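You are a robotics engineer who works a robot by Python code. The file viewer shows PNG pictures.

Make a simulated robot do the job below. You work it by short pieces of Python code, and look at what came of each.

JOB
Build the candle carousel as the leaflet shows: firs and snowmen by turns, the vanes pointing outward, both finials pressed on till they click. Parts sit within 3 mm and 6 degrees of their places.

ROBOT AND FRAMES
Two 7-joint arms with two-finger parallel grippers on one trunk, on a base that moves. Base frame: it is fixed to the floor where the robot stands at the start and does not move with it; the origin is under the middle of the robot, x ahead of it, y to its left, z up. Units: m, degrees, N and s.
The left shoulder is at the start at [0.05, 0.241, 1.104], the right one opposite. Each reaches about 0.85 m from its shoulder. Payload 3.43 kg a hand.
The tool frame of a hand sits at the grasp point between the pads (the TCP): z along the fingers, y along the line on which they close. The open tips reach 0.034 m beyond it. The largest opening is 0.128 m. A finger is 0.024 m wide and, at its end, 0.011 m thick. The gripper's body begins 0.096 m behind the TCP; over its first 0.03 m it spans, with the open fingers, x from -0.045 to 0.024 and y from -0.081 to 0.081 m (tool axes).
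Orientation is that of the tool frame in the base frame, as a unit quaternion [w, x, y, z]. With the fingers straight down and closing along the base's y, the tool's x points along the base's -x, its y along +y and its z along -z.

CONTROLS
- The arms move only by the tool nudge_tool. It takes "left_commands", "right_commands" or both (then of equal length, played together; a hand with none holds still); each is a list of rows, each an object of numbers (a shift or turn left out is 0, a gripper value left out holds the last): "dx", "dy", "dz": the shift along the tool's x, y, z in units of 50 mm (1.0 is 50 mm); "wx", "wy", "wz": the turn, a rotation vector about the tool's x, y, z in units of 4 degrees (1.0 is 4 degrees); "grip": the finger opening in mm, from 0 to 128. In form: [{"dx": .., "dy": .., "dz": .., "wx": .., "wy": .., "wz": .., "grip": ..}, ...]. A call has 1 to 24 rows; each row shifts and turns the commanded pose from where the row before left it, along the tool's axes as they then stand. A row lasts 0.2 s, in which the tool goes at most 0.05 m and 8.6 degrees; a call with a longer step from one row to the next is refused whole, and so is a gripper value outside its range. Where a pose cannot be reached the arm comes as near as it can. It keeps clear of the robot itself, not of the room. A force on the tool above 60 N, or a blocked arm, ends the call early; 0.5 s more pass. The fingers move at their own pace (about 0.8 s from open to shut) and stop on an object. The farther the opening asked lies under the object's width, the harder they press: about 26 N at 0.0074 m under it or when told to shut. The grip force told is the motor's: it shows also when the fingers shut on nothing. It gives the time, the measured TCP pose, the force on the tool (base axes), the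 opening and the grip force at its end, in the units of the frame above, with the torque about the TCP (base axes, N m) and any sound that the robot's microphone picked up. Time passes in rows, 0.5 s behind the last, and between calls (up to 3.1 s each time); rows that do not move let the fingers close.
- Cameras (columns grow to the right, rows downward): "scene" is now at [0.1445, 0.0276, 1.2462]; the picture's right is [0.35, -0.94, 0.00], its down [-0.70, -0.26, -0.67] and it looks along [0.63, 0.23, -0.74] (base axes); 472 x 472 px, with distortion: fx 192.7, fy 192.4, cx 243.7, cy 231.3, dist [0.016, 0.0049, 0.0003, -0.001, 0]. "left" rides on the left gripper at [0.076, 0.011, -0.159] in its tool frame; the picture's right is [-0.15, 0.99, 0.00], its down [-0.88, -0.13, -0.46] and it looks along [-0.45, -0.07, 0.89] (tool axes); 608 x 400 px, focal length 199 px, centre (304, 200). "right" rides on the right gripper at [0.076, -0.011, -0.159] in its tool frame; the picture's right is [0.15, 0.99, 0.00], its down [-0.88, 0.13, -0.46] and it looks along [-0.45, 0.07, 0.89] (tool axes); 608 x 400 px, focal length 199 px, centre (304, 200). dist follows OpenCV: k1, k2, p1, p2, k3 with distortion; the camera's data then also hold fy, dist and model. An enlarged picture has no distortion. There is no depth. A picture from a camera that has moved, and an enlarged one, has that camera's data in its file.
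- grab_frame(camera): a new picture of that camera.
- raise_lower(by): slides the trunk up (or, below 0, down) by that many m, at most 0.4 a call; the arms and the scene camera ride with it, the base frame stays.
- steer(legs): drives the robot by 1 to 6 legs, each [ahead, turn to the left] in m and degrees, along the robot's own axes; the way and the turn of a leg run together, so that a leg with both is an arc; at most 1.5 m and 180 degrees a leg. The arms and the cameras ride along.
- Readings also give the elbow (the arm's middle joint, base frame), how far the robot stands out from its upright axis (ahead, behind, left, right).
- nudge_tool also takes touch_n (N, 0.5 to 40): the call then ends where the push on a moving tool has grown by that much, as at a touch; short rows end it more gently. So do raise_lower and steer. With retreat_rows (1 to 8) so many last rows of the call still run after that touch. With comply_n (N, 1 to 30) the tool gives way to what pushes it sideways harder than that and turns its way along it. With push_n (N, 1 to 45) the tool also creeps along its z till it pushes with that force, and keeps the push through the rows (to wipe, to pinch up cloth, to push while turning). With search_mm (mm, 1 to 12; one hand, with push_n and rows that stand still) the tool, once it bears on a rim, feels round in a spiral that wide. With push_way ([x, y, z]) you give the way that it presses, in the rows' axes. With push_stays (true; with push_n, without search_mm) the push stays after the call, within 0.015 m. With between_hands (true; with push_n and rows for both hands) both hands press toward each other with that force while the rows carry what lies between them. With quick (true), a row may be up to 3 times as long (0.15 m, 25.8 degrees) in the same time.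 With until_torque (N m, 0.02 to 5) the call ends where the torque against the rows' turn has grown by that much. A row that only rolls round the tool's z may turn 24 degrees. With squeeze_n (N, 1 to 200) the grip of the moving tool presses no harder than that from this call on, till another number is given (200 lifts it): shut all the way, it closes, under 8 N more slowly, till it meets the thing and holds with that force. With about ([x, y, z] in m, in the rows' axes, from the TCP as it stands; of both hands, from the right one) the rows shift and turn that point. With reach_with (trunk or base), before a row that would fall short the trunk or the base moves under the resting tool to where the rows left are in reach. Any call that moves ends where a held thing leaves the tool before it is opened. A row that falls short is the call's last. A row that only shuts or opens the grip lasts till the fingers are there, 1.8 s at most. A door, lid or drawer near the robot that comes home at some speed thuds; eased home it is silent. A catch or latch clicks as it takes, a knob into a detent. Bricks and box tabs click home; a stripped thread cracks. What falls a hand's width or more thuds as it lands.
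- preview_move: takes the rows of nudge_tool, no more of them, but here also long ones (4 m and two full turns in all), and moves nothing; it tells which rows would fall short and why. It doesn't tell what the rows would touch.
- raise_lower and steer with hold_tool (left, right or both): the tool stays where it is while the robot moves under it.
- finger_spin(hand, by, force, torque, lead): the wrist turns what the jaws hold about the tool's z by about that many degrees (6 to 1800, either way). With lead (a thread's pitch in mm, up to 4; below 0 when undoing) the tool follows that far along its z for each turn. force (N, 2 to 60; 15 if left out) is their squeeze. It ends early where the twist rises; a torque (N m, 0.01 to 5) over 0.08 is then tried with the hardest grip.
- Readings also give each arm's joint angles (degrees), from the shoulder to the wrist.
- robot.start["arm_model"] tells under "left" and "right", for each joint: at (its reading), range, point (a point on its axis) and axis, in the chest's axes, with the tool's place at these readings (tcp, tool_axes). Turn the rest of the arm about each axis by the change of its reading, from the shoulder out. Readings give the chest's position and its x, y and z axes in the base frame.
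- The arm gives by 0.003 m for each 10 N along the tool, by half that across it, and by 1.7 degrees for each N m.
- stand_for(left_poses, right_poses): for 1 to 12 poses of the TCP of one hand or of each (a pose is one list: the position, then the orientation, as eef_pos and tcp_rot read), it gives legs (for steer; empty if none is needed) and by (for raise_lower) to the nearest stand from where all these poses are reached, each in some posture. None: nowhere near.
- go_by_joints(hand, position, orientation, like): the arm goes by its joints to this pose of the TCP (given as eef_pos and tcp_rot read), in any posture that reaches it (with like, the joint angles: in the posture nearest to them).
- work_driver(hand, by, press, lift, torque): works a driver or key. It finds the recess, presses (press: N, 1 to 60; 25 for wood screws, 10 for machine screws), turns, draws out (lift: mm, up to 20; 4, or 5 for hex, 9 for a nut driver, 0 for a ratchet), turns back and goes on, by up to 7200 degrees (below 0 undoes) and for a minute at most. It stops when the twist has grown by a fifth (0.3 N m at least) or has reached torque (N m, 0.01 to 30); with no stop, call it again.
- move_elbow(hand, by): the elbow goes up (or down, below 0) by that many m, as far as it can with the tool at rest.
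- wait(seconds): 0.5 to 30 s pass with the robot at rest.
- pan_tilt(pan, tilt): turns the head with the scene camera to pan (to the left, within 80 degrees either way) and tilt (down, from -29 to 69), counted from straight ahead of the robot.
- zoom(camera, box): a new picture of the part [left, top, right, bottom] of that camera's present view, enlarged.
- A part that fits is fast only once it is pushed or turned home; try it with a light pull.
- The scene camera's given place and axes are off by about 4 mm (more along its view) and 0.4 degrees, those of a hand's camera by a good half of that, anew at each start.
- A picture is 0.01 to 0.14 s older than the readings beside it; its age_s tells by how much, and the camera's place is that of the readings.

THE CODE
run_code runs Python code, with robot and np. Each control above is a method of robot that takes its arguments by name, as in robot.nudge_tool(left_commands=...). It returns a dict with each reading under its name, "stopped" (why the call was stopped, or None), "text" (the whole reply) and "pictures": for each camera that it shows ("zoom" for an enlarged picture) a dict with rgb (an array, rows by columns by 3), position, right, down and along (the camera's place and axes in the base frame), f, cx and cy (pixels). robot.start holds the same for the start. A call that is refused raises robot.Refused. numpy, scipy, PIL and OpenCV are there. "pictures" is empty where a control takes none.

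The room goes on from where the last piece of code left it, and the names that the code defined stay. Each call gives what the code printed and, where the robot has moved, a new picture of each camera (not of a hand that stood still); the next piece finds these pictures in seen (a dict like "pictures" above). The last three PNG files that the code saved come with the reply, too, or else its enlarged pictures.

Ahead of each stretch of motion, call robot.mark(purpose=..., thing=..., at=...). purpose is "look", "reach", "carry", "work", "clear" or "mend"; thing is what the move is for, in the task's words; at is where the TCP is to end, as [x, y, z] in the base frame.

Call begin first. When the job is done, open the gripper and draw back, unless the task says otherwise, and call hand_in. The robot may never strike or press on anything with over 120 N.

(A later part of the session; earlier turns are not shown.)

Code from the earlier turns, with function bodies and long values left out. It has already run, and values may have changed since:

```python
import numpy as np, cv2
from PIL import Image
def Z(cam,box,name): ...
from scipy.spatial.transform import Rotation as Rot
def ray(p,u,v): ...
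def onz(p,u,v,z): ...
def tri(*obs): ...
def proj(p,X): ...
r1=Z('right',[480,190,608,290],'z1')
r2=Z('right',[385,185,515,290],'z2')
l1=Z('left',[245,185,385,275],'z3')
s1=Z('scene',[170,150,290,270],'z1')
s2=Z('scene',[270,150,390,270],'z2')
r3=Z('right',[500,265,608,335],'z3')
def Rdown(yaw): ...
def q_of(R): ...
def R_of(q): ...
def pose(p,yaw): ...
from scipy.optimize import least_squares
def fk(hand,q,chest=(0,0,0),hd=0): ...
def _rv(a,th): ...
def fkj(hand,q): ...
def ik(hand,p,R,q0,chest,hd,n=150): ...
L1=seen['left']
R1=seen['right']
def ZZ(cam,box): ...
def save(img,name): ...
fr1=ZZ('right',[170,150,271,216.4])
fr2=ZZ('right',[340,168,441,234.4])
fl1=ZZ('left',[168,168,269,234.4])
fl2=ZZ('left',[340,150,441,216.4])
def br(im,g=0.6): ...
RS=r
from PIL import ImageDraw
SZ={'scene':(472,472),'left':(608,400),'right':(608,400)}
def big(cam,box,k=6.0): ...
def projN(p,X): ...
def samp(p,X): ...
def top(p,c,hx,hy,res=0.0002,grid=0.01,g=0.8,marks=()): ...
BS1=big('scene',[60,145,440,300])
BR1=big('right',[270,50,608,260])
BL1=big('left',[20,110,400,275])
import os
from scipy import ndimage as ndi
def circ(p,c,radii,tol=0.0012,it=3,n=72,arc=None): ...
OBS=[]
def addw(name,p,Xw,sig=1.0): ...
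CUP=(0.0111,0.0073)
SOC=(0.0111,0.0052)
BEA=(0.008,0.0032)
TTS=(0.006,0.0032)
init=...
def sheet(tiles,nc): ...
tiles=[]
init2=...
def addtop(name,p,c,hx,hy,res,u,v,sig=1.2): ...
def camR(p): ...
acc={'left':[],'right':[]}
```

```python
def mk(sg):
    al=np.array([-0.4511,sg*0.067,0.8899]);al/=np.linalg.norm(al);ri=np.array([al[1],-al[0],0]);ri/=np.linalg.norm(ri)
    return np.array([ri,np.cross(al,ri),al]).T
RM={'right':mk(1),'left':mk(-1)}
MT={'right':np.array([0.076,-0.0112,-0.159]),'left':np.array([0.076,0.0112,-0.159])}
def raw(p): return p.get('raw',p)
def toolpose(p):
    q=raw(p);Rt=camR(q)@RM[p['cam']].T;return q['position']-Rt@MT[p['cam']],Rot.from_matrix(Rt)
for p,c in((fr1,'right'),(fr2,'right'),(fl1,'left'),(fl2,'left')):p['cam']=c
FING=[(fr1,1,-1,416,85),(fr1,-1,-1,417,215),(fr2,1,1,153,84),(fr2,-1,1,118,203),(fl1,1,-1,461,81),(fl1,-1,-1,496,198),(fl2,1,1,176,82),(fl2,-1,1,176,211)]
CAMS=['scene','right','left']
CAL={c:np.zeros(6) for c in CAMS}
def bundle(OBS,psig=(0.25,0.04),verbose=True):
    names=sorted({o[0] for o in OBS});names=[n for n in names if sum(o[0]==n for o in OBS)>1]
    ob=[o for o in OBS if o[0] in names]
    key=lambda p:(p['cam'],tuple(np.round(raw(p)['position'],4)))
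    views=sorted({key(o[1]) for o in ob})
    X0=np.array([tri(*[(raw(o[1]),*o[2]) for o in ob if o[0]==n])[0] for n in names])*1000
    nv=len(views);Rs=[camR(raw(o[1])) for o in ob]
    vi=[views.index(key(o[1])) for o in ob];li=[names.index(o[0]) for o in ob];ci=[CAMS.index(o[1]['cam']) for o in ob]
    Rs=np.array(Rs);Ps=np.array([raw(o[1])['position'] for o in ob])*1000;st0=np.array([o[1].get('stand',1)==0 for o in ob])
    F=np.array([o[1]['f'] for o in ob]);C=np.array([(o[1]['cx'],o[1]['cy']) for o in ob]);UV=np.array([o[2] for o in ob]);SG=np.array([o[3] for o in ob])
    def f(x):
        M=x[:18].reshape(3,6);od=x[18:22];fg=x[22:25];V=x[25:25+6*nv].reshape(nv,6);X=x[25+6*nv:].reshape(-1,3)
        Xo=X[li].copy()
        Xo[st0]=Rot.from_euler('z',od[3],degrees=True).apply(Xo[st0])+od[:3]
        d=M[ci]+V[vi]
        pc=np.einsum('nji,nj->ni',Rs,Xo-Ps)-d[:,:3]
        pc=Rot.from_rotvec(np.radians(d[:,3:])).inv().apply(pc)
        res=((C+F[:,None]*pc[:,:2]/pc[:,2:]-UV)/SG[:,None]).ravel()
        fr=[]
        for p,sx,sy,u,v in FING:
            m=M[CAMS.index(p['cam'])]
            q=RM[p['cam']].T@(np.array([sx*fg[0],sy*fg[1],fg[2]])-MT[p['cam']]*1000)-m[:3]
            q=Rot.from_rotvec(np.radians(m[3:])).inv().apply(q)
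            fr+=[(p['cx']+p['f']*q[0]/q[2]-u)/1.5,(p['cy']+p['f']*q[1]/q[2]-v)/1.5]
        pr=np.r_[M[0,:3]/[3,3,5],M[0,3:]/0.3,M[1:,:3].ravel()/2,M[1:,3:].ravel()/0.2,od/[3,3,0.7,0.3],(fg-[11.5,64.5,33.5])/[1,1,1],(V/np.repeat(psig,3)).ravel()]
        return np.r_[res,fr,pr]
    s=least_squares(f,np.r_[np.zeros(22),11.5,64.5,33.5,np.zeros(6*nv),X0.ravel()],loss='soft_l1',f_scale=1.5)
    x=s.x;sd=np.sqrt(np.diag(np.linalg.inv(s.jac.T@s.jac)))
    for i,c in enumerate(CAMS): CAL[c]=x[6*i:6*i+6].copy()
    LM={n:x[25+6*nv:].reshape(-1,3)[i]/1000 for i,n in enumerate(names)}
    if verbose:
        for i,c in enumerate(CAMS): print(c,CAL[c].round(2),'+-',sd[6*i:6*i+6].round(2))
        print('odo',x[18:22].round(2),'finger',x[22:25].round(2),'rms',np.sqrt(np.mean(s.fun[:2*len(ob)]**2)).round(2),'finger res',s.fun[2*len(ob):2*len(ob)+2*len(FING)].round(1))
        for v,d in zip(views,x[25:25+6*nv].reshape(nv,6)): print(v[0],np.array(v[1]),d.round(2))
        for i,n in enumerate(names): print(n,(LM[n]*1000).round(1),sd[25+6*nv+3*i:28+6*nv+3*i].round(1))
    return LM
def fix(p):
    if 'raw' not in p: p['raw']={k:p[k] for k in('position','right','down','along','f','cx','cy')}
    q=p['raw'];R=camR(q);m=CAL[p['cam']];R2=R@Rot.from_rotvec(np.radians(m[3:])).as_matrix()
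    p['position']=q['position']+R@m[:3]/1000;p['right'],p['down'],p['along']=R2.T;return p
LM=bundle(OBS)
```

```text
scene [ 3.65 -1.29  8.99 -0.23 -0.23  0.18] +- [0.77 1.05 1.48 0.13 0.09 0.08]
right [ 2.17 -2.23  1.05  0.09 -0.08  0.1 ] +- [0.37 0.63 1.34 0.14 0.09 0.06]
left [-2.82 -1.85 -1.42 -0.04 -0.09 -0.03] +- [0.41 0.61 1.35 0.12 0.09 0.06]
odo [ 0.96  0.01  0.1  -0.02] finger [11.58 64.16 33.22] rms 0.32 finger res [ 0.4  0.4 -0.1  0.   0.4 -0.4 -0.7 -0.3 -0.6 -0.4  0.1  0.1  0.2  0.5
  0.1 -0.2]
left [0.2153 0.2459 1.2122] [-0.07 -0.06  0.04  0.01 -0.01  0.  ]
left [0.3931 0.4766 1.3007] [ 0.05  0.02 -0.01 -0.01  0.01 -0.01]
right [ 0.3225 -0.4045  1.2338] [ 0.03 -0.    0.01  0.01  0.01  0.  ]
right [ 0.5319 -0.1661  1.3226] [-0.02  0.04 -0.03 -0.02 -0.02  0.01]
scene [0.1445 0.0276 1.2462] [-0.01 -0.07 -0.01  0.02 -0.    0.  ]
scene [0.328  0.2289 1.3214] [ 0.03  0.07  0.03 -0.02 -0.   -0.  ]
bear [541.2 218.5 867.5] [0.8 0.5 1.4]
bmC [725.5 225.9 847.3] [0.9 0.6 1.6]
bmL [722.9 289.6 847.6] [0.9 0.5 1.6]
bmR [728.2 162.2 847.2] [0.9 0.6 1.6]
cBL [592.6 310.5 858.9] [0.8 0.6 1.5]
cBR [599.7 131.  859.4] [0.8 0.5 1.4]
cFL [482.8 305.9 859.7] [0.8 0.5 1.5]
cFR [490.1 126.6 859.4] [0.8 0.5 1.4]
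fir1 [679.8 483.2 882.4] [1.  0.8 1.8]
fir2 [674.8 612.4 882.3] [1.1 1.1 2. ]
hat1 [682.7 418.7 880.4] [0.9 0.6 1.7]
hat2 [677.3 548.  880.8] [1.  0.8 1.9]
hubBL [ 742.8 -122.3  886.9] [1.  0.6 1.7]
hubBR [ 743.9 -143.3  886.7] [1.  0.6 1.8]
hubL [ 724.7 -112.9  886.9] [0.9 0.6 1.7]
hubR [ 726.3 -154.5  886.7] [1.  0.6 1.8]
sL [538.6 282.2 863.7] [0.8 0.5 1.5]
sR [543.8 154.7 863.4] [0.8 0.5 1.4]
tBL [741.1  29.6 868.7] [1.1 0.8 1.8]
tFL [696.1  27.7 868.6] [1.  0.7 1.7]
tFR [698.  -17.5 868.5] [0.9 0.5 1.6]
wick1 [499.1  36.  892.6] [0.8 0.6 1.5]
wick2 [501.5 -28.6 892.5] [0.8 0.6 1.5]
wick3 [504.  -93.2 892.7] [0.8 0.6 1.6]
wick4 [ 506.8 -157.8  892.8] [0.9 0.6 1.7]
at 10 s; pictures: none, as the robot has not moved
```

```python
for p in (BS1,BR1,BL1,s1,r1,l1,r3): fix(p)
s2['cam']='scene';r2['cam']='right';fix(s2);fix(r2)
def side(p,c,z0,z1,hw,res=0.0002,g=0.7,az=None,marks=()):
    c=np.array(c[:2],float);d=c-p['position'][:2];d/=np.linalg.norm(d)
    if az is not None: d=np.array([np.cos(np.radians(az)),np.sin(np.radians(az))])
    e=np.array([d[1],-d[0],0])
    zs=z1-np.arange(int((z1-z0)/res))*res;ss=-hw+np.arange(int(2*hw/res))*res
    X=np.r_[c,0]+ss[None,:,None]*e+zs[:,None,None]*np.array([0,0,1])
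    im=Image.fromarray(br(samp(p,X),g));dr=ImageDraw.Draw(im)
    for z in np.arange(np.ceil(z0/0.005),z1/0.005)*0.005:
        v=(z1-z)/res;dr.line([(0,v),(6,v)],fill='yellow')
        if round(z*1000)%10==0: dr.text((8,v-5),'%d'%round(z*1000),fill='yellow')
        for s in np.arange(-np.floor(hw/0.005),hw/0.005)*0.005:
            u=(s+hw)/res;dr.point([(u,v),(u,v+1)] if abs(s)>1e-6 else [(u,v),(u,v+1),(u,v-1),(u-1,v),(u+1,v)],fill='cyan' if abs(s)>1e-6 else 'magenta')
    return np.array(im)
TT=(LM['tBL']+LM['tFR'])/2;print(TT,np.linalg.norm(LM['tBL']-LM['tFR'])/2)
save(np.hstack([side(p,TT,0.80,1.02,0.05,res=0.00025) for p in (BS1,BL1,s2)]),'z1')
for p,uv in((BS1,[(311,443),(538,433)]),(BR1,[(88,556),(310,546)]),(BL1,[(435,475),(657,466)])):
    pass
def rawtop(p,c,hx,hy,res,u,v): return (p,*projN(p['raw'],np.array([c[0]+hx-v*res,c[1]+hy-u*res,c[2]])))
A=((0.63,-0.05,0.87),0.16,0.16,0.00035)
PL=tri(rawtop(BS1,*A,312,442),rawtop(BR1,*A,88,556),rawtop(BL1,*A,436,475));PR=tri(rawtop(BS1,*A,539,432),rawtop(BR1,*A,309,546),rawtop(BL1,*A,658,465));print(PL,PR)
save(np.hstack([side(p,c,0.81,0.96,0.02) for c in (PL[0],LM['wick1']) for p in (BL1,r2)]+[side(BL1,(LM['hubL']+LM['hubR'])/2,0.81,0.96,0.035)]),'z2')
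F1=tri(rawtop(BS1,*A,73,614),rawtop(BR1,*A,109,599),rawtop(BL1,*A,29,610));B_=((0.63,0.50,0.86),0.18,0.16,0.00035)
F2=tri(rawtop(BS1,*B_,175,136),rawtop(BR1,*B_,200,129),rawtop(BL1,*B_,180,139));print(F1,F2)
save(np.hstack([side(p,c,0.81,0.90,0.018,res=0.00015) for p,c in ((BR1,LM['hat1']),(r3,LM['hat1']),(BR1,LM['fir1']),(BL1,F1[0]),(BR1,F2[0]))]),'z3')
```

```text
[0.7195 0.006  0.8686] 0.03190086561226851
(array([0.5832, 0.0403, 0.9427]), [0.5, 0.3, 0.2]) (array([ 0.5859, -0.0244,  0.9428]), [0.2, 0.2, 0.0])
(array([0.5812, 0.081 , 0.8541]), [1.3, 1.5, 0.5]) (array([0.765 , 0.5957, 0.8541]), [0.4, 0.4, 0.6])
at 10 s; pictures: z1.png, z2.png, z3.png
```

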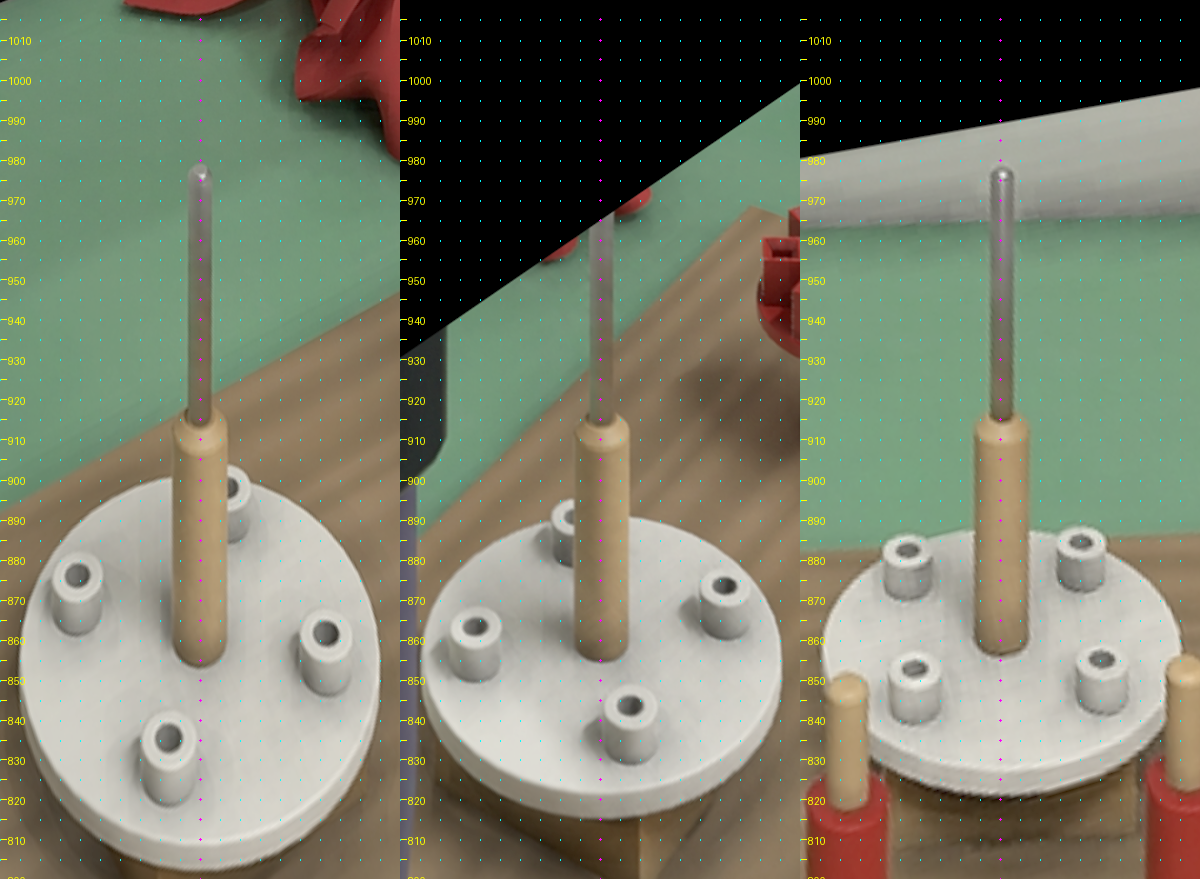

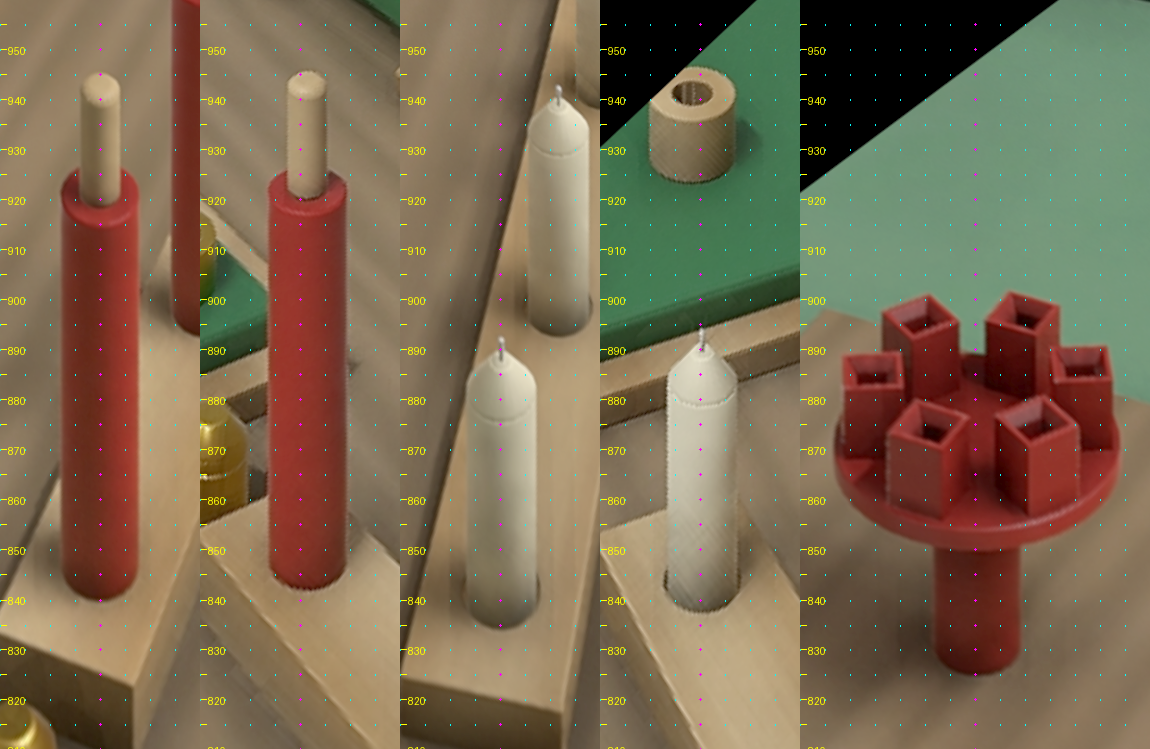

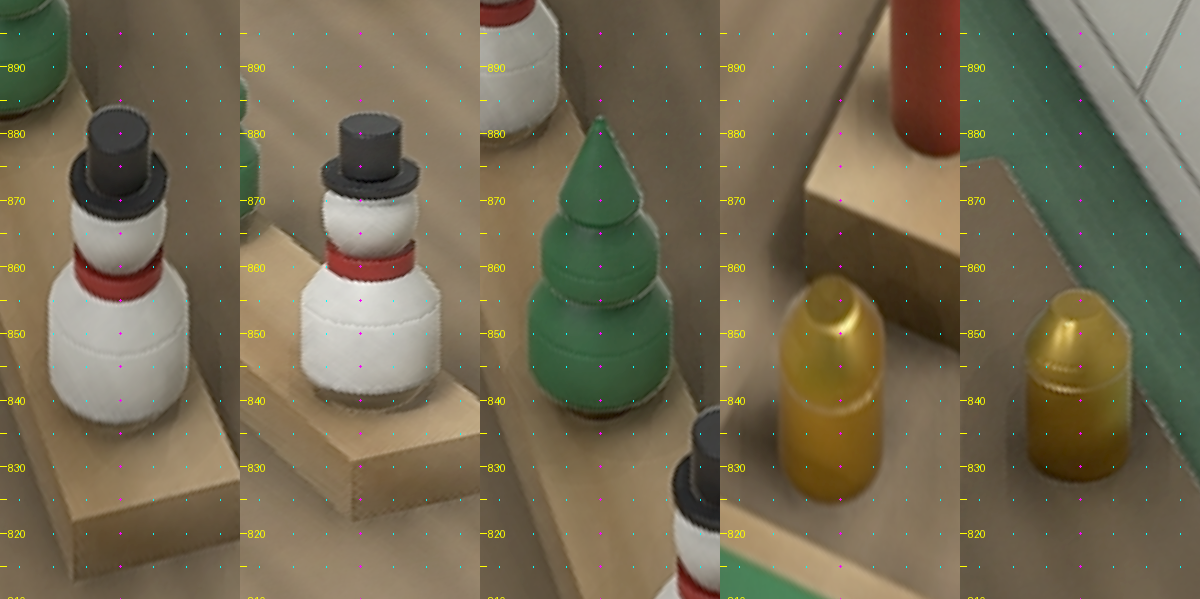

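```python
from scipy.spatial.transform import Slerp
ST={}
def upd(r,hands=('left','right')):
    ST['r']=r
    for h in hands:
        p=r['pictures'].get(h) if r.get('pictures') else None
        if p is None: p=robot.grab_frame(camera=h)['pictures'][h]
        p['cam']=h;ST[h]=toolpose(p);ST[h+'pic']=p
def yaw_of(R):
    x=R.apply([-1,0,0]);return np.degrees(np.arctan2(x[1],x[0]))
def show(h,r=None):
    r=r or ST['r'];P,R=ST[h];z=R.apply([0,0,1])
    print(h,'P',(P*1000).round(2),'yaw %.2f lean(deg) %s'%(yaw_of(R),np.degrees(z[:2]).round(2)),'read',r[h+'_eef_pos'],'F',r[h+'_force'],'T',r[h+'_torque'],'open',r[h+'_opening'],'gf',r[h+'_finger_force'],'q',np.round(r[h+'_joint angles']),'stop',r['stopped'],'t',r['time_s'],[l for l in r['text'].split('\n') if 'sound' in l.lower() or 'click' in l.lower()])
def curve(pts,rad):
    """polyline with rounded corners, densely sampled"""
    pts=[np.array(p,float) for p in pts];out=[pts[0]]
    for i in range(1,len(pts)-1):
        a,b,c=pts[i-1],pts[i],pts[i+1];r_=rad[i-1] if np.ndim(rad) else rad
        la,lc=np.linalg.norm(a-b),np.linalg.norm(c-b)
        s=b+(a-b)/max(la,1e-9)*min(r_,la*(1 if i==1 else .5));e=b+(c-b)/max(lc,1e-9)*min(r_,lc*(1 if i==len(pts)-2 else .5))
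        out+=list(np.linspace(out[-1],s,40)[1:])
        out+=[(1-t)**2*s+2*t*(1-t)*b+t*t*e for t in np.linspace(0,1,40)[1:]]
    out+=list(np.linspace(out[-1],pts[-1],40)[1:]);return np.array(out)
def plan(P0,R0,pts,R1=None,rad=0.04,vmax=0.042,v0=0.012,v1=0.008,acc=0.012,turn=(0,1),via=None,nmin=1,wmax=7.8):
    """rows' poses along a rounded path; the turn is spread between the path fractions turn[0]..turn[1]"""
    C=curve([P0]+list(pts),rad);s=np.r_[0,np.cumsum(np.linalg.norm(np.diff(C,axis=0),axis=1))];L=max(s[-1],1e-9)
    R1=R0 if R1 is None else R1
    rv=(R1*R0.inv()).as_rotvec()
    if via is not None and np.degrees(np.linalg.norm(rv))>1 and np.sign(rv[2])!=np.sign(via): rv=rv*(1-2*np.pi/np.linalg.norm(rv))
    ang=np.degrees(np.linalg.norm(rv))
    S=np.linspace(0,L,400);fr=np.clip((S/L-turn[0])/(turn[1]-turn[0]),0,1);fr=0.6*fr+0.4*fr*fr*(3-2*fr)
    v=np.minimum(vmax,np.minimum(np.sqrt(v0**2+2*acc*S),np.sqrt(v1**2+2*acc*(L-S))))
    dt=np.maximum(np.diff(S)/((v[1:]+v[:-1])/2),np.diff(fr)*ang/wmax);T=np.r_[0,np.cumsum(dt)]
    n=max(nmin,int(np.ceil(T[-1]-1e-9)));ts=np.linspace(0,T[-1],n+1)[1:];si=np.interp(ts,T,S);fi=np.interp(ts,T,fr)
    return [(np.array([np.interp(a,s,C[:,k]) for k in range(3)]),Rot.from_rotvec(rv*b)*R0) for a,b in zip(si,fi)]
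def torows(P0,R0,poses,grip=None):
    rows=[]
    for i,(P,R) in enumerate(poses):
        d=R0.inv().apply(P-P0)/0.05;w=np.degrees((R0.inv()*R).as_rotvec())/4
        row=dict(zip(('dx','dy','dz','wx','wy','wz'),map(float,np.r_[d,w])))
        if grip is not None:
            g=grip[i] if np.ndim(grip) else grip
            if g is not None: row['grip']=float(g)
        rows.append(row);P0,R0=P,R
    return rows
upd(RS);show('left');show('right')
YAW=2.3
P0,R0=ST['right']
ps=[(np.array([0.7195,0.006,1.03]),Rdown(YAW)),(np.array([0.7195,0.006,0.914]),Rdown(YAW)),(np.array([0.7195,0.006,1.03]),Rdown(YAW)),(np.array([0.541,0.2185,1.0]),Rdown(YAW)),(np.array([0.541,0.2185,0.93]),Rdown(YAW))]
print(robot.preview_move(right_commands=torows(P0,R0,ps))['text'])
CH=(np.array(RS['chest position']),2.6)
def jpath(hand,q0,q1):
    C=Rot.from_euler('z',CH[1],degrees=True)
    for t in np.linspace(0,1,9):
        P,R,J,pts=fkj(hand,np.array(q0)*(1-t)+np.array(q1)*t);print('  ',(C.apply(P)+CH[0]).round(3),'lean %.0f'%np.degrees(np.arccos(-R[2,2])),'elbow',(C.apply(pts[3])+CH[0]).round(2))
for sd in([100,30,-100,90,100,-80,45],[120,25,-120,90,110,-65,45]):
    q,e,el=ik('right',(0.7195,0.006,1.04),Rdown(YAW),sd,*CH);print(q.round(),e,el);jpath('right',RS['right_joint angles'],q)
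```

```text
left P [ 469.79  468.84 1141.83] yaw 2.81 lean(deg) [ 0.08 -0.11] read [0.4695, 0.4692, 1.1421] F [-0.5, 0.1, 0.0] T [0.01, 0.01, -0.03] open 0.1279 gf 0.0 q [ -22.  124.   54.  128.  -48.   90. -119.] stop None t 9.8 []
right P [ 606.97 -151.45 1163.44] yaw 2.59 lean(deg) [-0.13  0.01] read [0.6078, -0.1518, 1.1637] F [1.1, 0.3, 0.0] T [-0.01, 0.02, -0.01] open 0.1279 gf 0.0 q [-15. 126.  27.  97. 125. -93.  21.] stop None t 9.8 []
right hand would fall short: row 4, 5 (row 4: joint 1, 2 at its end (1 is at the shoulder); short by 0.139 m and 0.0 degrees; another posture of the arm reaches the last pose; with reach_with the robot looks for a place from which the rows are in reach)
[ 107.   41. -101.   86.  103.  -92.   43.] 0.020547542043592656 [ 0.4961 -0.1949  1.2628]
   [ 0.608 -0.152  1.163] lean 0 elbow [ 0.33 -0.26  1.37]
   [ 0.59  -0.218  1.144] lean 8 elbow [ 0.28 -0.29  1.33]
   [ 0.581 -0.245  1.101] lean 16 elbow [ 0.26 -0.32  1.27]
   [ 0.591 -0.231  1.052] lean 24 elbow [ 0.27 -0.32  1.22]
   [ 0.616 -0.184  1.014] lean 29 elbow [ 0.31 -0.32  1.17]
   [ 0.646 -0.121  0.996] lean 30 elbow [ 0.36 -0.3   1.15]
   [ 0.672 -0.058  0.996] lean 26 elbow [ 0.42 -0.27  1.16]
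   [ 0.695 -0.012  1.01 ] lean 15 elbow [ 0.47 -0.24  1.2 ]
code23:56: RuntimeWarning: invalid value encountered in arccos
  P,R,J,pts=fkj(hand,np.array(q0)*(1-t)+np.array(q1)*t);print('  ',(C.apply(P)+CH[0]).round(3),'lean %.0f'%np.degrees(np.arccos(-R[2,2])),'elbow',(C.apply(pts[3])+CH[0]).round(2))
   [0.719 0.006 1.04 ] lean nan elbow [ 0.5  -0.19  1.26]
[ 122.   37. -125.   86.  117.  -79.   39.] 0.014927182674448154 [ 0.4848 -0.1763  1.322 ]
   [ 0.608 -0.152  1.163] lean 0 elbow [ 0.33 -0.26  1.37]
   [ 0.59  -0.216  1.139] lean 10 elbow [ 0.28 -0.3   1.33]
   [ 0.584 -0.233  1.09 ] lean 21 elbow [ 0.26 -0.32  1.26]
   [ 0.6   -0.202  1.039] lean 31 elbow [ 0.28 -0.32  1.21]
   [ 0.628 -0.138  1.005] lean 37 elbow [ 0.32 -0.32  1.17]
   [ 0.654 -0.062  0.993] lean 38 elbow [ 0.38 -0.29  1.16]
   [ 0.673 -0.001  0.995] lean 31 elbow [ 0.44 -0.26  1.19]
   [0.691 0.025 1.007] lean 18 elbow [ 0.48 -0.22  1.25]
   [0.719 0.006 1.04 ] lean nan elbow [ 0.48 -0.18  1.32]
at 10 s; pictures: scene
```

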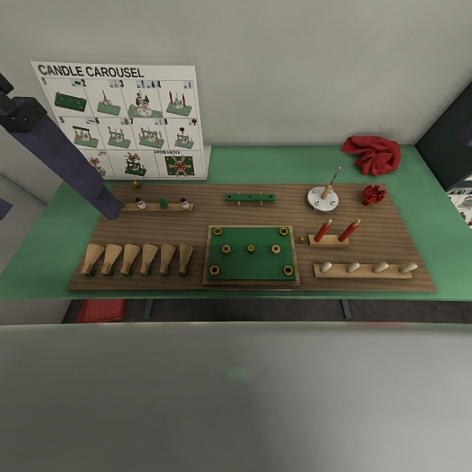

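```python
for z in (1.11,1.13):
    q,e,el=ik('right',(0.7195,0.006,z),Rdown(YAW),[110,35,-95,90,100,-100,45],*CH);print(q.round(),e,el);jpath('right',RS['right_joint angles'],q)
```

```text
[ 110.   39.  -94.   80.  104. -102.   42.] 0.08547766762198766 [ 0.4974 -0.1856  1.2796]
   [ 0.608 -0.152  1.163] lean 0 elbow [ 0.33 -0.26  1.37]
   [ 0.589 -0.219  1.151] lean 8 elbow [ 0.28 -0.29  1.33]
   [ 0.579 -0.247  1.115] lean 17 elbow [ 0.26 -0.32  1.27]
   [ 0.589 -0.235  1.072] lean 25 elbow [ 0.28 -0.32  1.21]
   [ 0.616 -0.191  1.041] lean 30 elbow [ 0.32 -0.32  1.17]
   [ 0.649 -0.13   1.031] lean 31 elbow [ 0.37 -0.3   1.16]
   [ 0.677 -0.068  1.041] lean 27 elbow [ 0.43 -0.27  1.17]
   [ 0.7   -0.019  1.068] lean 16 elbow [ 0.47 -0.23  1.21]
   [0.719 0.006 1.11 ] lean nan elbow [ 0.5  -0.19  1.28]
[ 112.   38.  -93.   78.  105. -104.   42.] 0.14576623428193922 [ 0.4972 -0.1812  1.2883]
   [ 0.608 -0.152  1.163] lean 0 elbow [ 0.33 -0.26  1.37]
   [ 0.589 -0.219  1.153] lean 8 elbow [ 0.28 -0.29  1.33]
   [ 0.579 -0.247  1.118] lean 17 elbow [ 0.26 -0.32  1.27]
   [ 0.59  -0.235  1.076] lean 26 elbow [ 0.28 -0.32  1.21]
   [ 0.617 -0.192  1.047] lean 31 elbow [ 0.32 -0.32  1.17]
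   [ 0.651 -0.13   1.04 ] lean 32 elbow [ 0.37 -0.3   1.16]
   [ 0.679 -0.068  1.054] lean 27 elbow [ 0.43 -0.27  1.17]
   [ 0.702 -0.02   1.084] lean 16 elbow [ 0.48 -0.23  1.22]
   [0.719 0.006 1.13 ] lean 0 elbow [ 0.5  -0.18  1.29]
at 10 s; pictures: none, as the robot has not moved
```

```python
robot.mark(purpose='reach',thing='turntable',at=[0.7195,0.006,0.914])
r=robot.go_by_joints(hand='right',position=[0.7195,0.006,1.125],orientation=[float(x) for x in q_of(Rdown(YAW))],like=[112,38,-93,78,105,-104,42])
upd(r);show('right');show('left');print(r['chest position'],r['right_elbow'])
```

```text
right P [ 719.06    7.16 1124.85] yaw 2.28 lean(deg) [0.02 0.09] read [0.7188, 0.0053, 1.124] F [-0.7, -0.2, 0.0] T [0.03, 0.0, 0.0] open 0.1279 gf 0.0 q [ 110.   39.  -90.   79.  103. -105.   42.] stop None t 14.4 []
left P [ 469.87  468.91 1141.71] yaw 2.80 lean(deg) [ 0.08 -0.08] read [0.4696, 0.4693, 1.1419] F [0.1, 0.7, 0.4] T [0.01, 0.02, 0.01] open 0.1279 gf 0.1 q [ -21.  124.   54.  128.  -48.   90. -119.] stop None t 14.4 []
[0.1914, 0.2233, 1.1936] [0.5003, -0.1809, 1.2802]
at 14 s; pictures: scene, right
```

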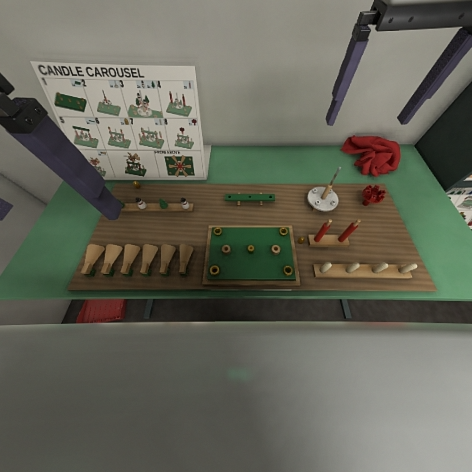

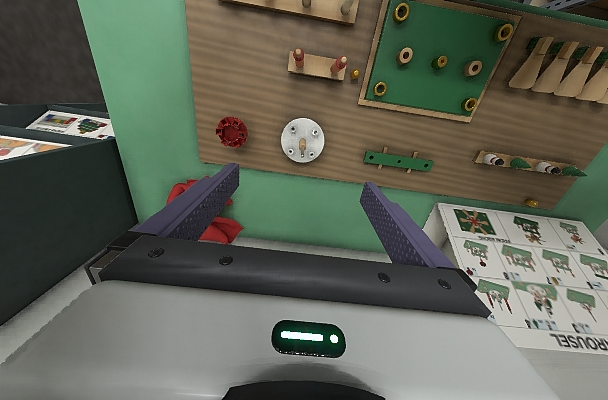

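```python
def campic(cam):
    p=robot.grab_frame(camera=cam)['pictures'][cam];p['cam']=cam;return fix(p)
def ZW(cam,X,k=6.0,p0=None):
    p0=p0 or campic(cam);u,v=proj(p0,X);W,H=SZ[cam];tw,th=W/k,H/k
    l=min(max(u-tw/2,0),W-tw);t=min(max(v-th/2,0),H-th)
    p=ZZ(cam,[l,t,l+tw,t+th]);p['cam']=cam;return fix(p)
RAD={'cBL':CUP,'cBR':CUP,'cFL':CUP,'cFR':CUP,'sL':SOC,'sR':SOC,'bear':BEA,'tBL':TTS,'tFL':TTS,'tFR':TTS,'tBR':TTS,'bmL':(0.0047,),'bmR':(0.0047,),'bmC':(0.0037,),'hat1':(0.0047,),'hat2':(0.0047,)}
def inside(p,X,m=70):
    u,v=projN(p,X);return m<u<p['rgb'].shape[1]-m and m<v<p['rgb'].shape[0]-m
def observe(cam,names,add=True,tol=0.0012):
    p0=campic(cam);pics=[];tiles=[];out={}
    for n in names:
        p=next((q for q in pics if inside(q,LM[n])),None)
        if p is None: p=ZW(cam,LM[n],p0=p0);pics.append(p)
        cc,rr,e=circ(p,LM[n],RAD[n],tol=tol);out[n]=cc
        print(cam,n,((cc-LM[n])*1000).round(2),(rr*1000).round(2),round(e,2))
        if add: addw(n,p,cc,0.7)
        tiles.append(top(p,cc,0.014,0.014,res=0.0002,grid=0,marks=[(cc[0],cc[1],x) for x in rr]))
    return out,tiles,pics
LM['tBR']=2*TT-LM['tFL']
o,tiles,pics=observe('right',['tBL','tFL','tFR','tBR','bear','sL','sR','cBL','cBR','cFR','bmL','bmC','bmR'])
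save(sheet(tiles,7),'z1');save(pics[0]['rgb'],'z2')
LM.update(bundle(OBS))
```

```text
right tBL [0.77 0.8  0.  ] [6.4  3.22] 0.05
right tFL [0.65 0.86 0.  ] [6.43 3.21] 0.05
right tFR [0.61 0.88 0.  ] [6.43 3.23] 0.04
right tBR [0.74 0.85 0.  ] [6.43 3.22] 0.05
right bear [0.46 0.93 0.  ] [7.96 3.23] 0.04
right sL [0.47 0.94 0.  ] [10.97  5.21] 0.04
right sR [0.47 0.89 0.  ] [10.95  5.21] 0.04
right cBL [0.22 1.37 0.  ] [10.98  7.28] 0.06
right cBR [0.55 0.94 0.  ] [10.9   7.31] 0.04
right cFR [0.46 0.86 0.  ] [10.91  7.33] 0.04
right bmL [0.61 1.13 0.  ] [4.71] 0.06
right bmC [0.65 1.13 0.  ] [3.74] 0.05
right bmR [0.58 1.02 0.  ] [4.73] 0.05
scene [ 3.71 -1.12  8.88 -0.18 -0.26  0.18] +- [0.74 1.02 1.45 0.12 0.09 0.07]
right [ 2.16 -2.32  0.79  0.06 -0.08  0.09] +- [0.35 0.56 1.34 0.11 0.08 0.05]
left [-3.01 -1.96 -1.75 -0.07 -0.04 -0.03] +- [0.39 0.58 1.34 0.11 0.09 0.06]
odo [ 0.74  0.01  0.16 -0.03] finger [11.6  64.27 33.27] rms 0.32 finger res [ 0.4  0.4 -0.1 -0.   0.6 -0.4 -0.6 -0.2 -0.6 -0.4  0.1  0.1  0.1  0.6
 -0.  -0.1]
left [0.2153 0.2459 1.2122] [-0.06 -0.08  0.05  0.02 -0.01  0.  ]
left [0.3931 0.4766 1.3007] [ 0.1   0.04 -0.04 -0.02  0.02 -0.01]
right [ 0.3225 -0.4045  1.2338] [ 0.03  0.02 -0.    0.01  0.02  0.01]
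right [ 0.5319 -0.1661  1.3226] [ 0.06  0.15  0.01 -0.04  0.    0.01]
right [ 0.6435 -0.0073  1.2838] [-0.14 -0.14 -0.02  0.03 -0.03 -0.01]
scene [0.1445 0.0276 1.2462] [ 0.   -0.06 -0.01  0.02  0.    0.  ]
scene [0.328  0.2289 1.3214] [ 0.02  0.06  0.02 -0.02 -0.   -0.  ]
bear [541.4 218.8 867.7] [0.7 0.4 1.4]
bmC [725.8 226.4 847.6] [0.8 0.5 1.5]
bmL [723.1 290.  848. ] [0.8 0.5 1.4]
bmR [728.5 162.6 847.5] [0.8 0.5 1.5]
cBL [592.6 310.9 859.4] [0.8 0.5 1.4]
cBR [600.  131.4 859.5] [0.7 0.4 1.4]
cFL [482.9 306.2 860. ] [0.7 0.4 1.4]
cFR [490.3 126.9 859.5] [0.7 0.4 1.3]
fir1 [679.9 483.5 882.9] [1.  0.7 1.6]
fir2 [674.8 612.8 882.8] [1.1 1.  1.8]
hat1 [682.8 419.  880.8] [0.9 0.6 1.5]
hat2 [677.4 548.4 881.3] [1.  0.7 1.7]
hubBL [ 743.2 -122.   886.9] [0.9 0.5 1.6]
hubBR [ 744.4 -143.1  886.7] [0.9 0.5 1.6]
hubL [ 725.1 -112.6  886.9] [0.9 0.5 1.6]
hubR [ 726.8 -154.3  886.7] [0.9 0.5 1.6]
sL [538.8 282.5 863.9] [0.7 0.4 1.4]
sR [544.  155.  863.6] [0.7 0.4 1.3]
tBL [741.5  29.9 868.8] [0.8 0.5 1.5]
tBR [743.6 -15.2 868.3] [0.8 0.5 1.7]
tFL [696.4  28.  868.8] [0.8 0.4 1.5]
tFR [698.3 -17.1 868.6] [0.8 0.4 1.5]
wick1 [499.3  36.3 892.7] [0.8 0.5 1.4]
wick2 [501.7 -28.4 892.5] [0.8 0.5 1.4]
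wick3 [504.2 -92.9 892.6] [0.8 0.6 1.5]
wick4 [ 507.2 -157.6  892.6] [0.8 0.6 1.6]
at 14 s; pictures: z1.png, z2.png
```

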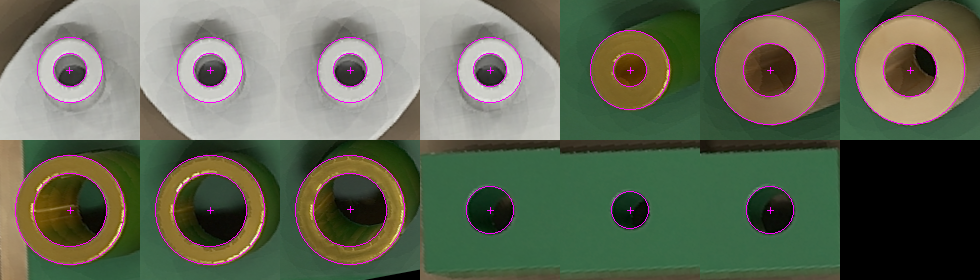

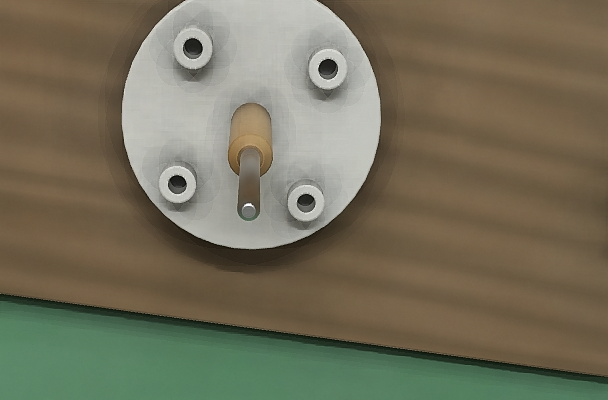

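```python
LM.update(bundle(OBS,psig=(0.5,0.1)))
TT=np.mean([LM[n] for n in('tBL','tFL','tFR','tBR')],0);print(TT)
```

```text
scene [ 3.53 -1.29  8.51 -0.21 -0.23  0.17] +- [0.9  1.13 1.6  0.14 0.12 0.11]
right [ 2.2  -2.12  0.55  0.12 -0.09  0.08] +- [0.43 0.62 1.41 0.13 0.1  0.07]
left [-2.84 -1.74 -2.02 -0.01 -0.08 -0.03] +- [0.5  0.63 1.43 0.13 0.12 0.08]
odo [ 0.37 -0.06  0.25 -0.04] finger [11.61 64.35 33.26] rms 0.29 finger res [ 0.3  0.3 -0.2 -0.1  0.5 -0.3 -0.6 -0.2 -0.5 -0.4  0.2  0.1  0.1  0.5
  0.  -0.2]
left [0.2153 0.2459 1.2122] [-0.08 -0.1   0.08  0.03 -0.03 -0.01]
left [0.3931 0.4766 1.3007] [ 0.14 -0.01 -0.08 -0.04  0.04 -0.02]
right [ 0.3225 -0.4045  1.2338] [0.05 0.04 0.07 0.04 0.04 0.03]
right [ 0.5319 -0.1661  1.3226] [ 0.09  0.13 -0.13 -0.07 -0.02  0.01]
right [ 0.6435 -0.0073  1.2838] [-0.14 -0.09  0.    0.02 -0.06 -0.  ]
scene [0.1445 0.0276 1.2462] [-0.02 -0.03 -0.03  0.01 -0.01  0.02]
scene [0.328  0.2289 1.3214] [ 0.09 -0.01  0.09 -0.03 -0.01 -0.  ]
bear [541.3 218.7 867.9] [0.9 0.6 1.5]
bmC [725.7 226.2 847.6] [1.  0.7 1.7]
bmL [723.  289.9 847.9] [1.  0.6 1.6]
bmR [728.3 162.4 847.5] [1.  0.6 1.7]
cBL [592.5 310.8 859.4] [0.9 0.6 1.6]
cBR [599.8 131.2 859.7] [0.9 0.6 1.5]
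cFL [482.8 306.1 860.1] [0.9 0.6 1.6]
cFR [490.1 126.8 859.7] [0.9 0.6 1.5]
fir1 [679.9 483.5 882.8] [1.1 0.9 1.8]
fir2 [674.9 612.9 882.6] [1.3 1.2 2. ]
hat1 [682.8 419.  880.7] [1.  0.7 1.7]
hat2 [677.4 548.5 881.1] [1.1 0.9 1.9]
hubBL [ 743.1 -122.2  887.1] [1.  0.7 1.7]
hubBR [ 744.2 -143.3  886.9] [1.1 0.7 1.7]
hubL [ 724.9 -112.8  887.1] [1.  0.7 1.7]
hubR [ 726.6 -154.5  887. ] [1.  0.7 1.7]
sL [538.7 282.4 864. ] [0.9 0.6 1.5]
sR [543.9 154.9 863.8] [0.9 0.6 1.5]
tBL [741.4  29.7 868.9] [1.  0.6 1.7]
tBR [743.4 -15.5 868.6] [1.  0.7 1.8]
tFL [696.3  27.9 868.9] [0.9 0.6 1.6]
tFR [698.2 -17.3 868.8] [0.9 0.6 1.6]
wick1 [499.1  36.1 893. ] [0.9 0.7 1.5]
wick2 [501.5 -28.5 892.8] [0.9 0.7 1.6]
wick3 [504.  -93.1 892.9] [0.9 0.7 1.6]
wick4 [ 507.  -157.7  893. ] [1.  0.7 1.7]
[0.7198 0.0062 0.8688]
at 14 s; pictures: none, as the robot has not moved
```

```python
CMD={'right':(np.array([0.7195,0.006,1.125]),Rdown(YAW)),'left':(np.array([0.4696,0.4691,1.1419]),Rdown(2.8))}
GR={'left':128.,'right':128.}
def go(h,pts,R1=None,grip=None,gspan=(0,0.7),hold=0,kw=None,dry=False,**pk):
    P0,R0=CMD[h];poses=plan(P0,R0,pts,R1,**pk);poses+=[poses[-1]]*hold;n=len(poses)
    g=None
    if grip is not None:
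        i0=int(gspan[0]*n);g=[None]*i0+[grip]*(n-i0)
    rows=torows(P0,R0,poses,g)
    if dry:
        print(n,'rows',robot.preview_move(**{h+'_commands':rows[:24]})['text']);return poses
    assert n<=24,n
    r=robot.nudge_tool(**{h+'_commands':rows},**(kw or {}))
    upd(r,(h,));CMD[h]=poses[-1]
    if grip is not None: GR[h]=grip
    if r['stopped'] or (kw and any(k in kw for k in('push_n','comply_n'))):
        CMD[h]=((ST[h][0]+np.array(r[h+'_eef_pos']))/2,CMD[h][1])
    show(h);print('   cmd',(CMD[h][0]*1000).round(2),'cam-cmd',((ST[h][0]-CMD[h][0])*1000).round(2),'read-cmd',((np.array(r[h+'_eef_pos'])-CMD[h][0])*1000).round(2),'rows',n)
    return r
r=go('right',[(0.7198,0.0062,0.914)],grip=32,gspan=(0,1))
print(r['text'])
```

```text
right P [719.21   7.45 913.65] yaw 2.20 lean(deg) [0.03 0.01] read [0.7199, 0.0062, 0.9137] F [0.2, 0.5, 0.0] T [-0.01, 0.01, 0.0] open 0.0316 gf 0.2 q [ 90.  42. -98.  87.  90. -82.  45.] stop None t 16.4 []
   cmd [719.8   6.2 914. ] cam-cmd [-0.59  1.25 -0.35] read-cmd [ 0.1  0.  -0.3] rows 8
time_s: 16.4
left_eef_pos: [0.4696, 0.4692, 1.1421]
left_tcp_rot: [0.001, -0.025, 1.0, 0.0]
left_force: [1.1, 0.2, -0.8]
left_torque: [0.0, 0.0, 0.0]
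left_opening: 0.1279
left_finger_force: 0.0
left_joint angles: [-21.2, 124.4, 54.0, 128.2, -48.2, 89.7, -119.5]
left_elbow: [0.2961, 0.7151, 1.3668]
right_eef_pos: [0.7199, 0.0062, 0.9137]
right_tcp_rot: [0.001, -0.02, 1.0, 0.0]
right_force: [0.2, 0.5, 0.0]
right_torque: [-0.01, 0.01, 0.0]
right_opening: 0.0316
right_finger_force: 0.2
right_joint angles: [89.9, 42.3, -98.0, 87.0, 90.3, -81.9, 45.0]
right_elbow: [0.504, -0.1959, 1.1899]
right joints allow a turn about the tool's z of: [120.0, -210.0]
trunk travel left (down, up): [-0.365, 0.036]
robot x, y, heading: [0.1913, 0.2192, 2.6]
stands out: [0.566, 0.28, 0.556, 0.501]
chest position: [0.1914, 0.2233, 1.1932]
chest axes: [[0.9989, 0.0459, -0.0001], [-0.0459, 0.9989, 0.0], [0.0001, 0.0, 1.0]]
head pan, tilt: [-0.1, 60.0]
at 16 s; pictures: scene, right
```

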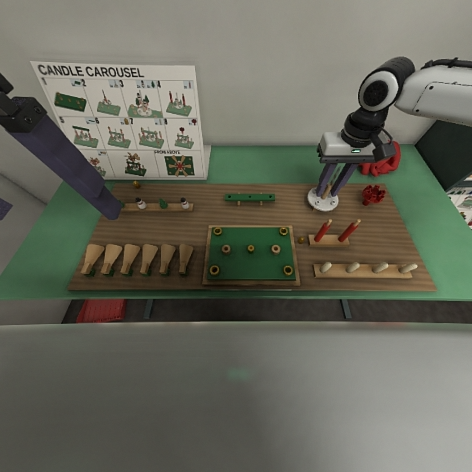

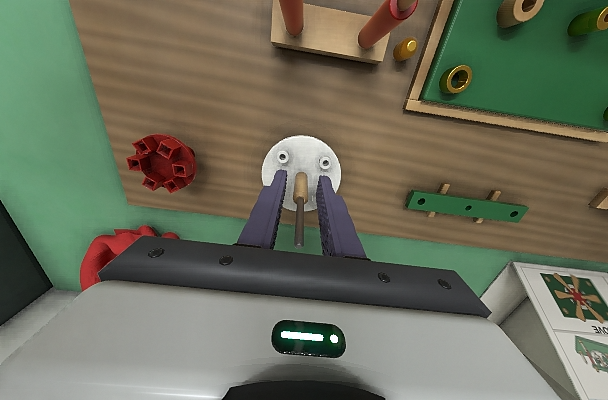

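```python
o,tiles,pics=observe('right',['tFL','tFR','sR','cBR','bmL','bmC','bmR'])
p=pics[0]
def draw(p,polys,g=0.7,k=2):
    im=Image.fromarray(br(p['rgb'],g)).resize((p['rgb'].shape[1]*k,p['rgb'].shape[0]*k),Image.BICUBIC);d=ImageDraw.Draw(im)
    for X in polys:
        uv=(projN(p,np.array(X))+0.5)*k-0.5
        if len(uv)==1: u,v=uv[0];d.line([(u-4,v),(u+4,v)],fill='magenta');d.line([(u,v-4),(u,v+4)],fill='magenta')
        else: d.line([tuple(x) for x in uv],fill='magenta')
    return np.array(im)
def ring(c,r,R=None,n=48):
    t=np.linspace(0,2*np.pi,n+1);X=np.stack([r*np.cos(t),r*np.sin(t),0*t],-1)
    return np.array(c)+(X if R is None else R.apply(X))
def fingers(h,op):
    P,R=ST[h];return [P+R.apply([[.0116,s*(op/2+.0003),-.03],[.0116,s*(op/2+.0003),.0333],[-.0116,s*(op/2+.0003),.0333],[-.0116,s*(op/2+.0003),-.03]]) for s in(-1,1)]+[P+R.apply([[0,0,-.07],[0,0,.06]])]
p=ZW('right',ST['right'][0]-[0,0,0.02],k=4)
save(draw(p,fingers('right',0.0316)),'z1')
```

```text
right tFL [0.42 0.31 0.  ] [6.42 3.25] 0.05
right tFR [0.35 0.41 0.  ] [6.44 3.24] 0.04
right sR [0.88 0.16 0.  ] [10.92  5.23] 0.0
right cBR [0.7  0.22 0.  ] [10.9  7.3] 0.01
right bmL [ 0.71 -0.28  0.  ] [4.69] 0.06
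right bmC [0.67 0.02 0.  ] [3.75] 0.06
right bmR [0.55 0.07 0.  ] [4.75] 0.04
at 16 s; pictures: z1.png
```

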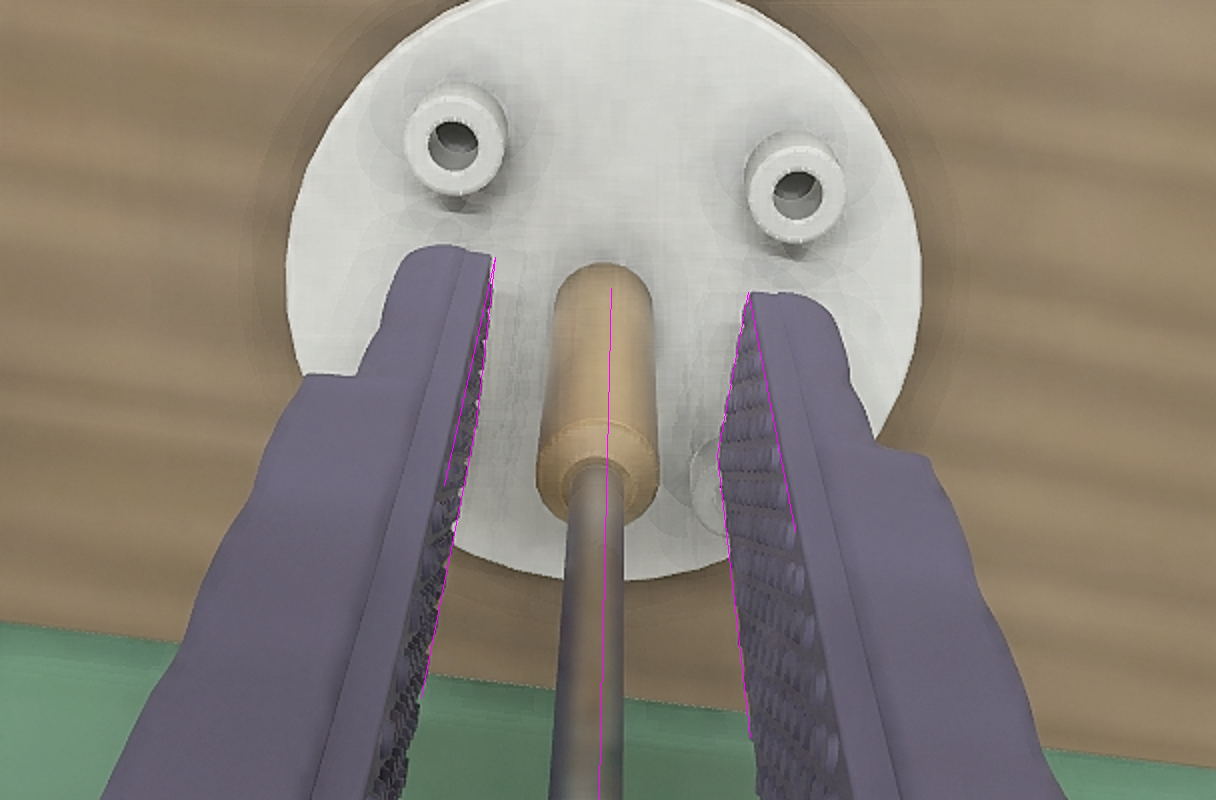

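```python
P,R=CMD['right']
r=go('right',[P+[0.0005,-0.001,0]],grip=0,hold=4)
```

```text
right P [719.57   4.99 913.9 ] yaw 2.35 lean(deg) [0.14 0.07] read [0.7202, 0.0053, 0.9126] F [0.7, 1.2, -0.3] T [0.01, 0.0, 0.02] open 0.0126 gf 25.9 q [ 90.  42. -98.  87.  90. -82.  45.] stop None t 17.5 []
   cmd [720.3   5.2 914. ] cam-cmd [-0.73 -0.21 -0.1 ] read-cmd [-0.1  0.1 -1.4] rows 5
at 18 s; pictures: scene, right
```

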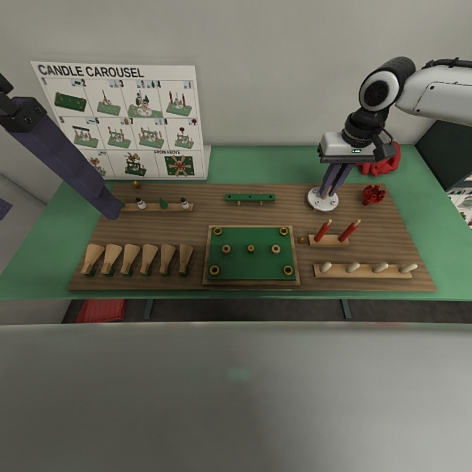

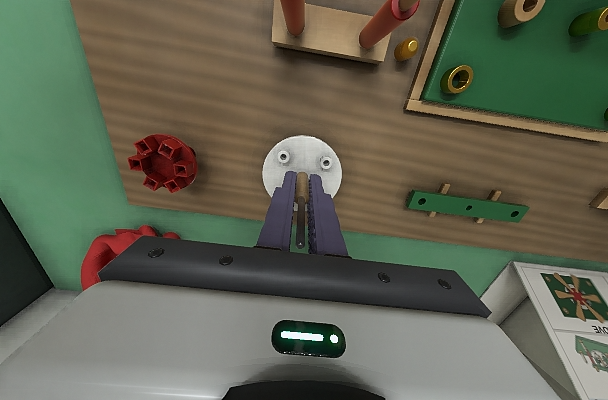

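```python
robot.mark(purpose='carry',thing='turntable',at=[0.5415,0.2185,0.927])
P,R=CMD['right']
r=go('right',[P+[0,0,0.068],(0.5415,0.2185,0.982),(0.5415,0.2185,0.956)],rad=[0.032,0.02],v0=0.006,acc=0.008,vmax=0.04,v1=0.005)
```

```text
right P [541.11 217.99 957.34] yaw 2.27 lean(deg) [ 0.11 -0.04] read [0.5417, 0.2184, 0.9549] F [0.5, -0.5, -0.7] T [-0.01, 0.01, 0.0] open 0.0126 gf 26.0 q [ 96.  18. -96. 113.  94. -84.  94.] stop None t 20.6 []
   cmd [541.5 218.5 956. ] cam-cmd [-0.39 -0.51  1.34] read-cmd [ 0.2 -0.1 -1.1] rows 13
at 21 s; pictures: scene, right
```

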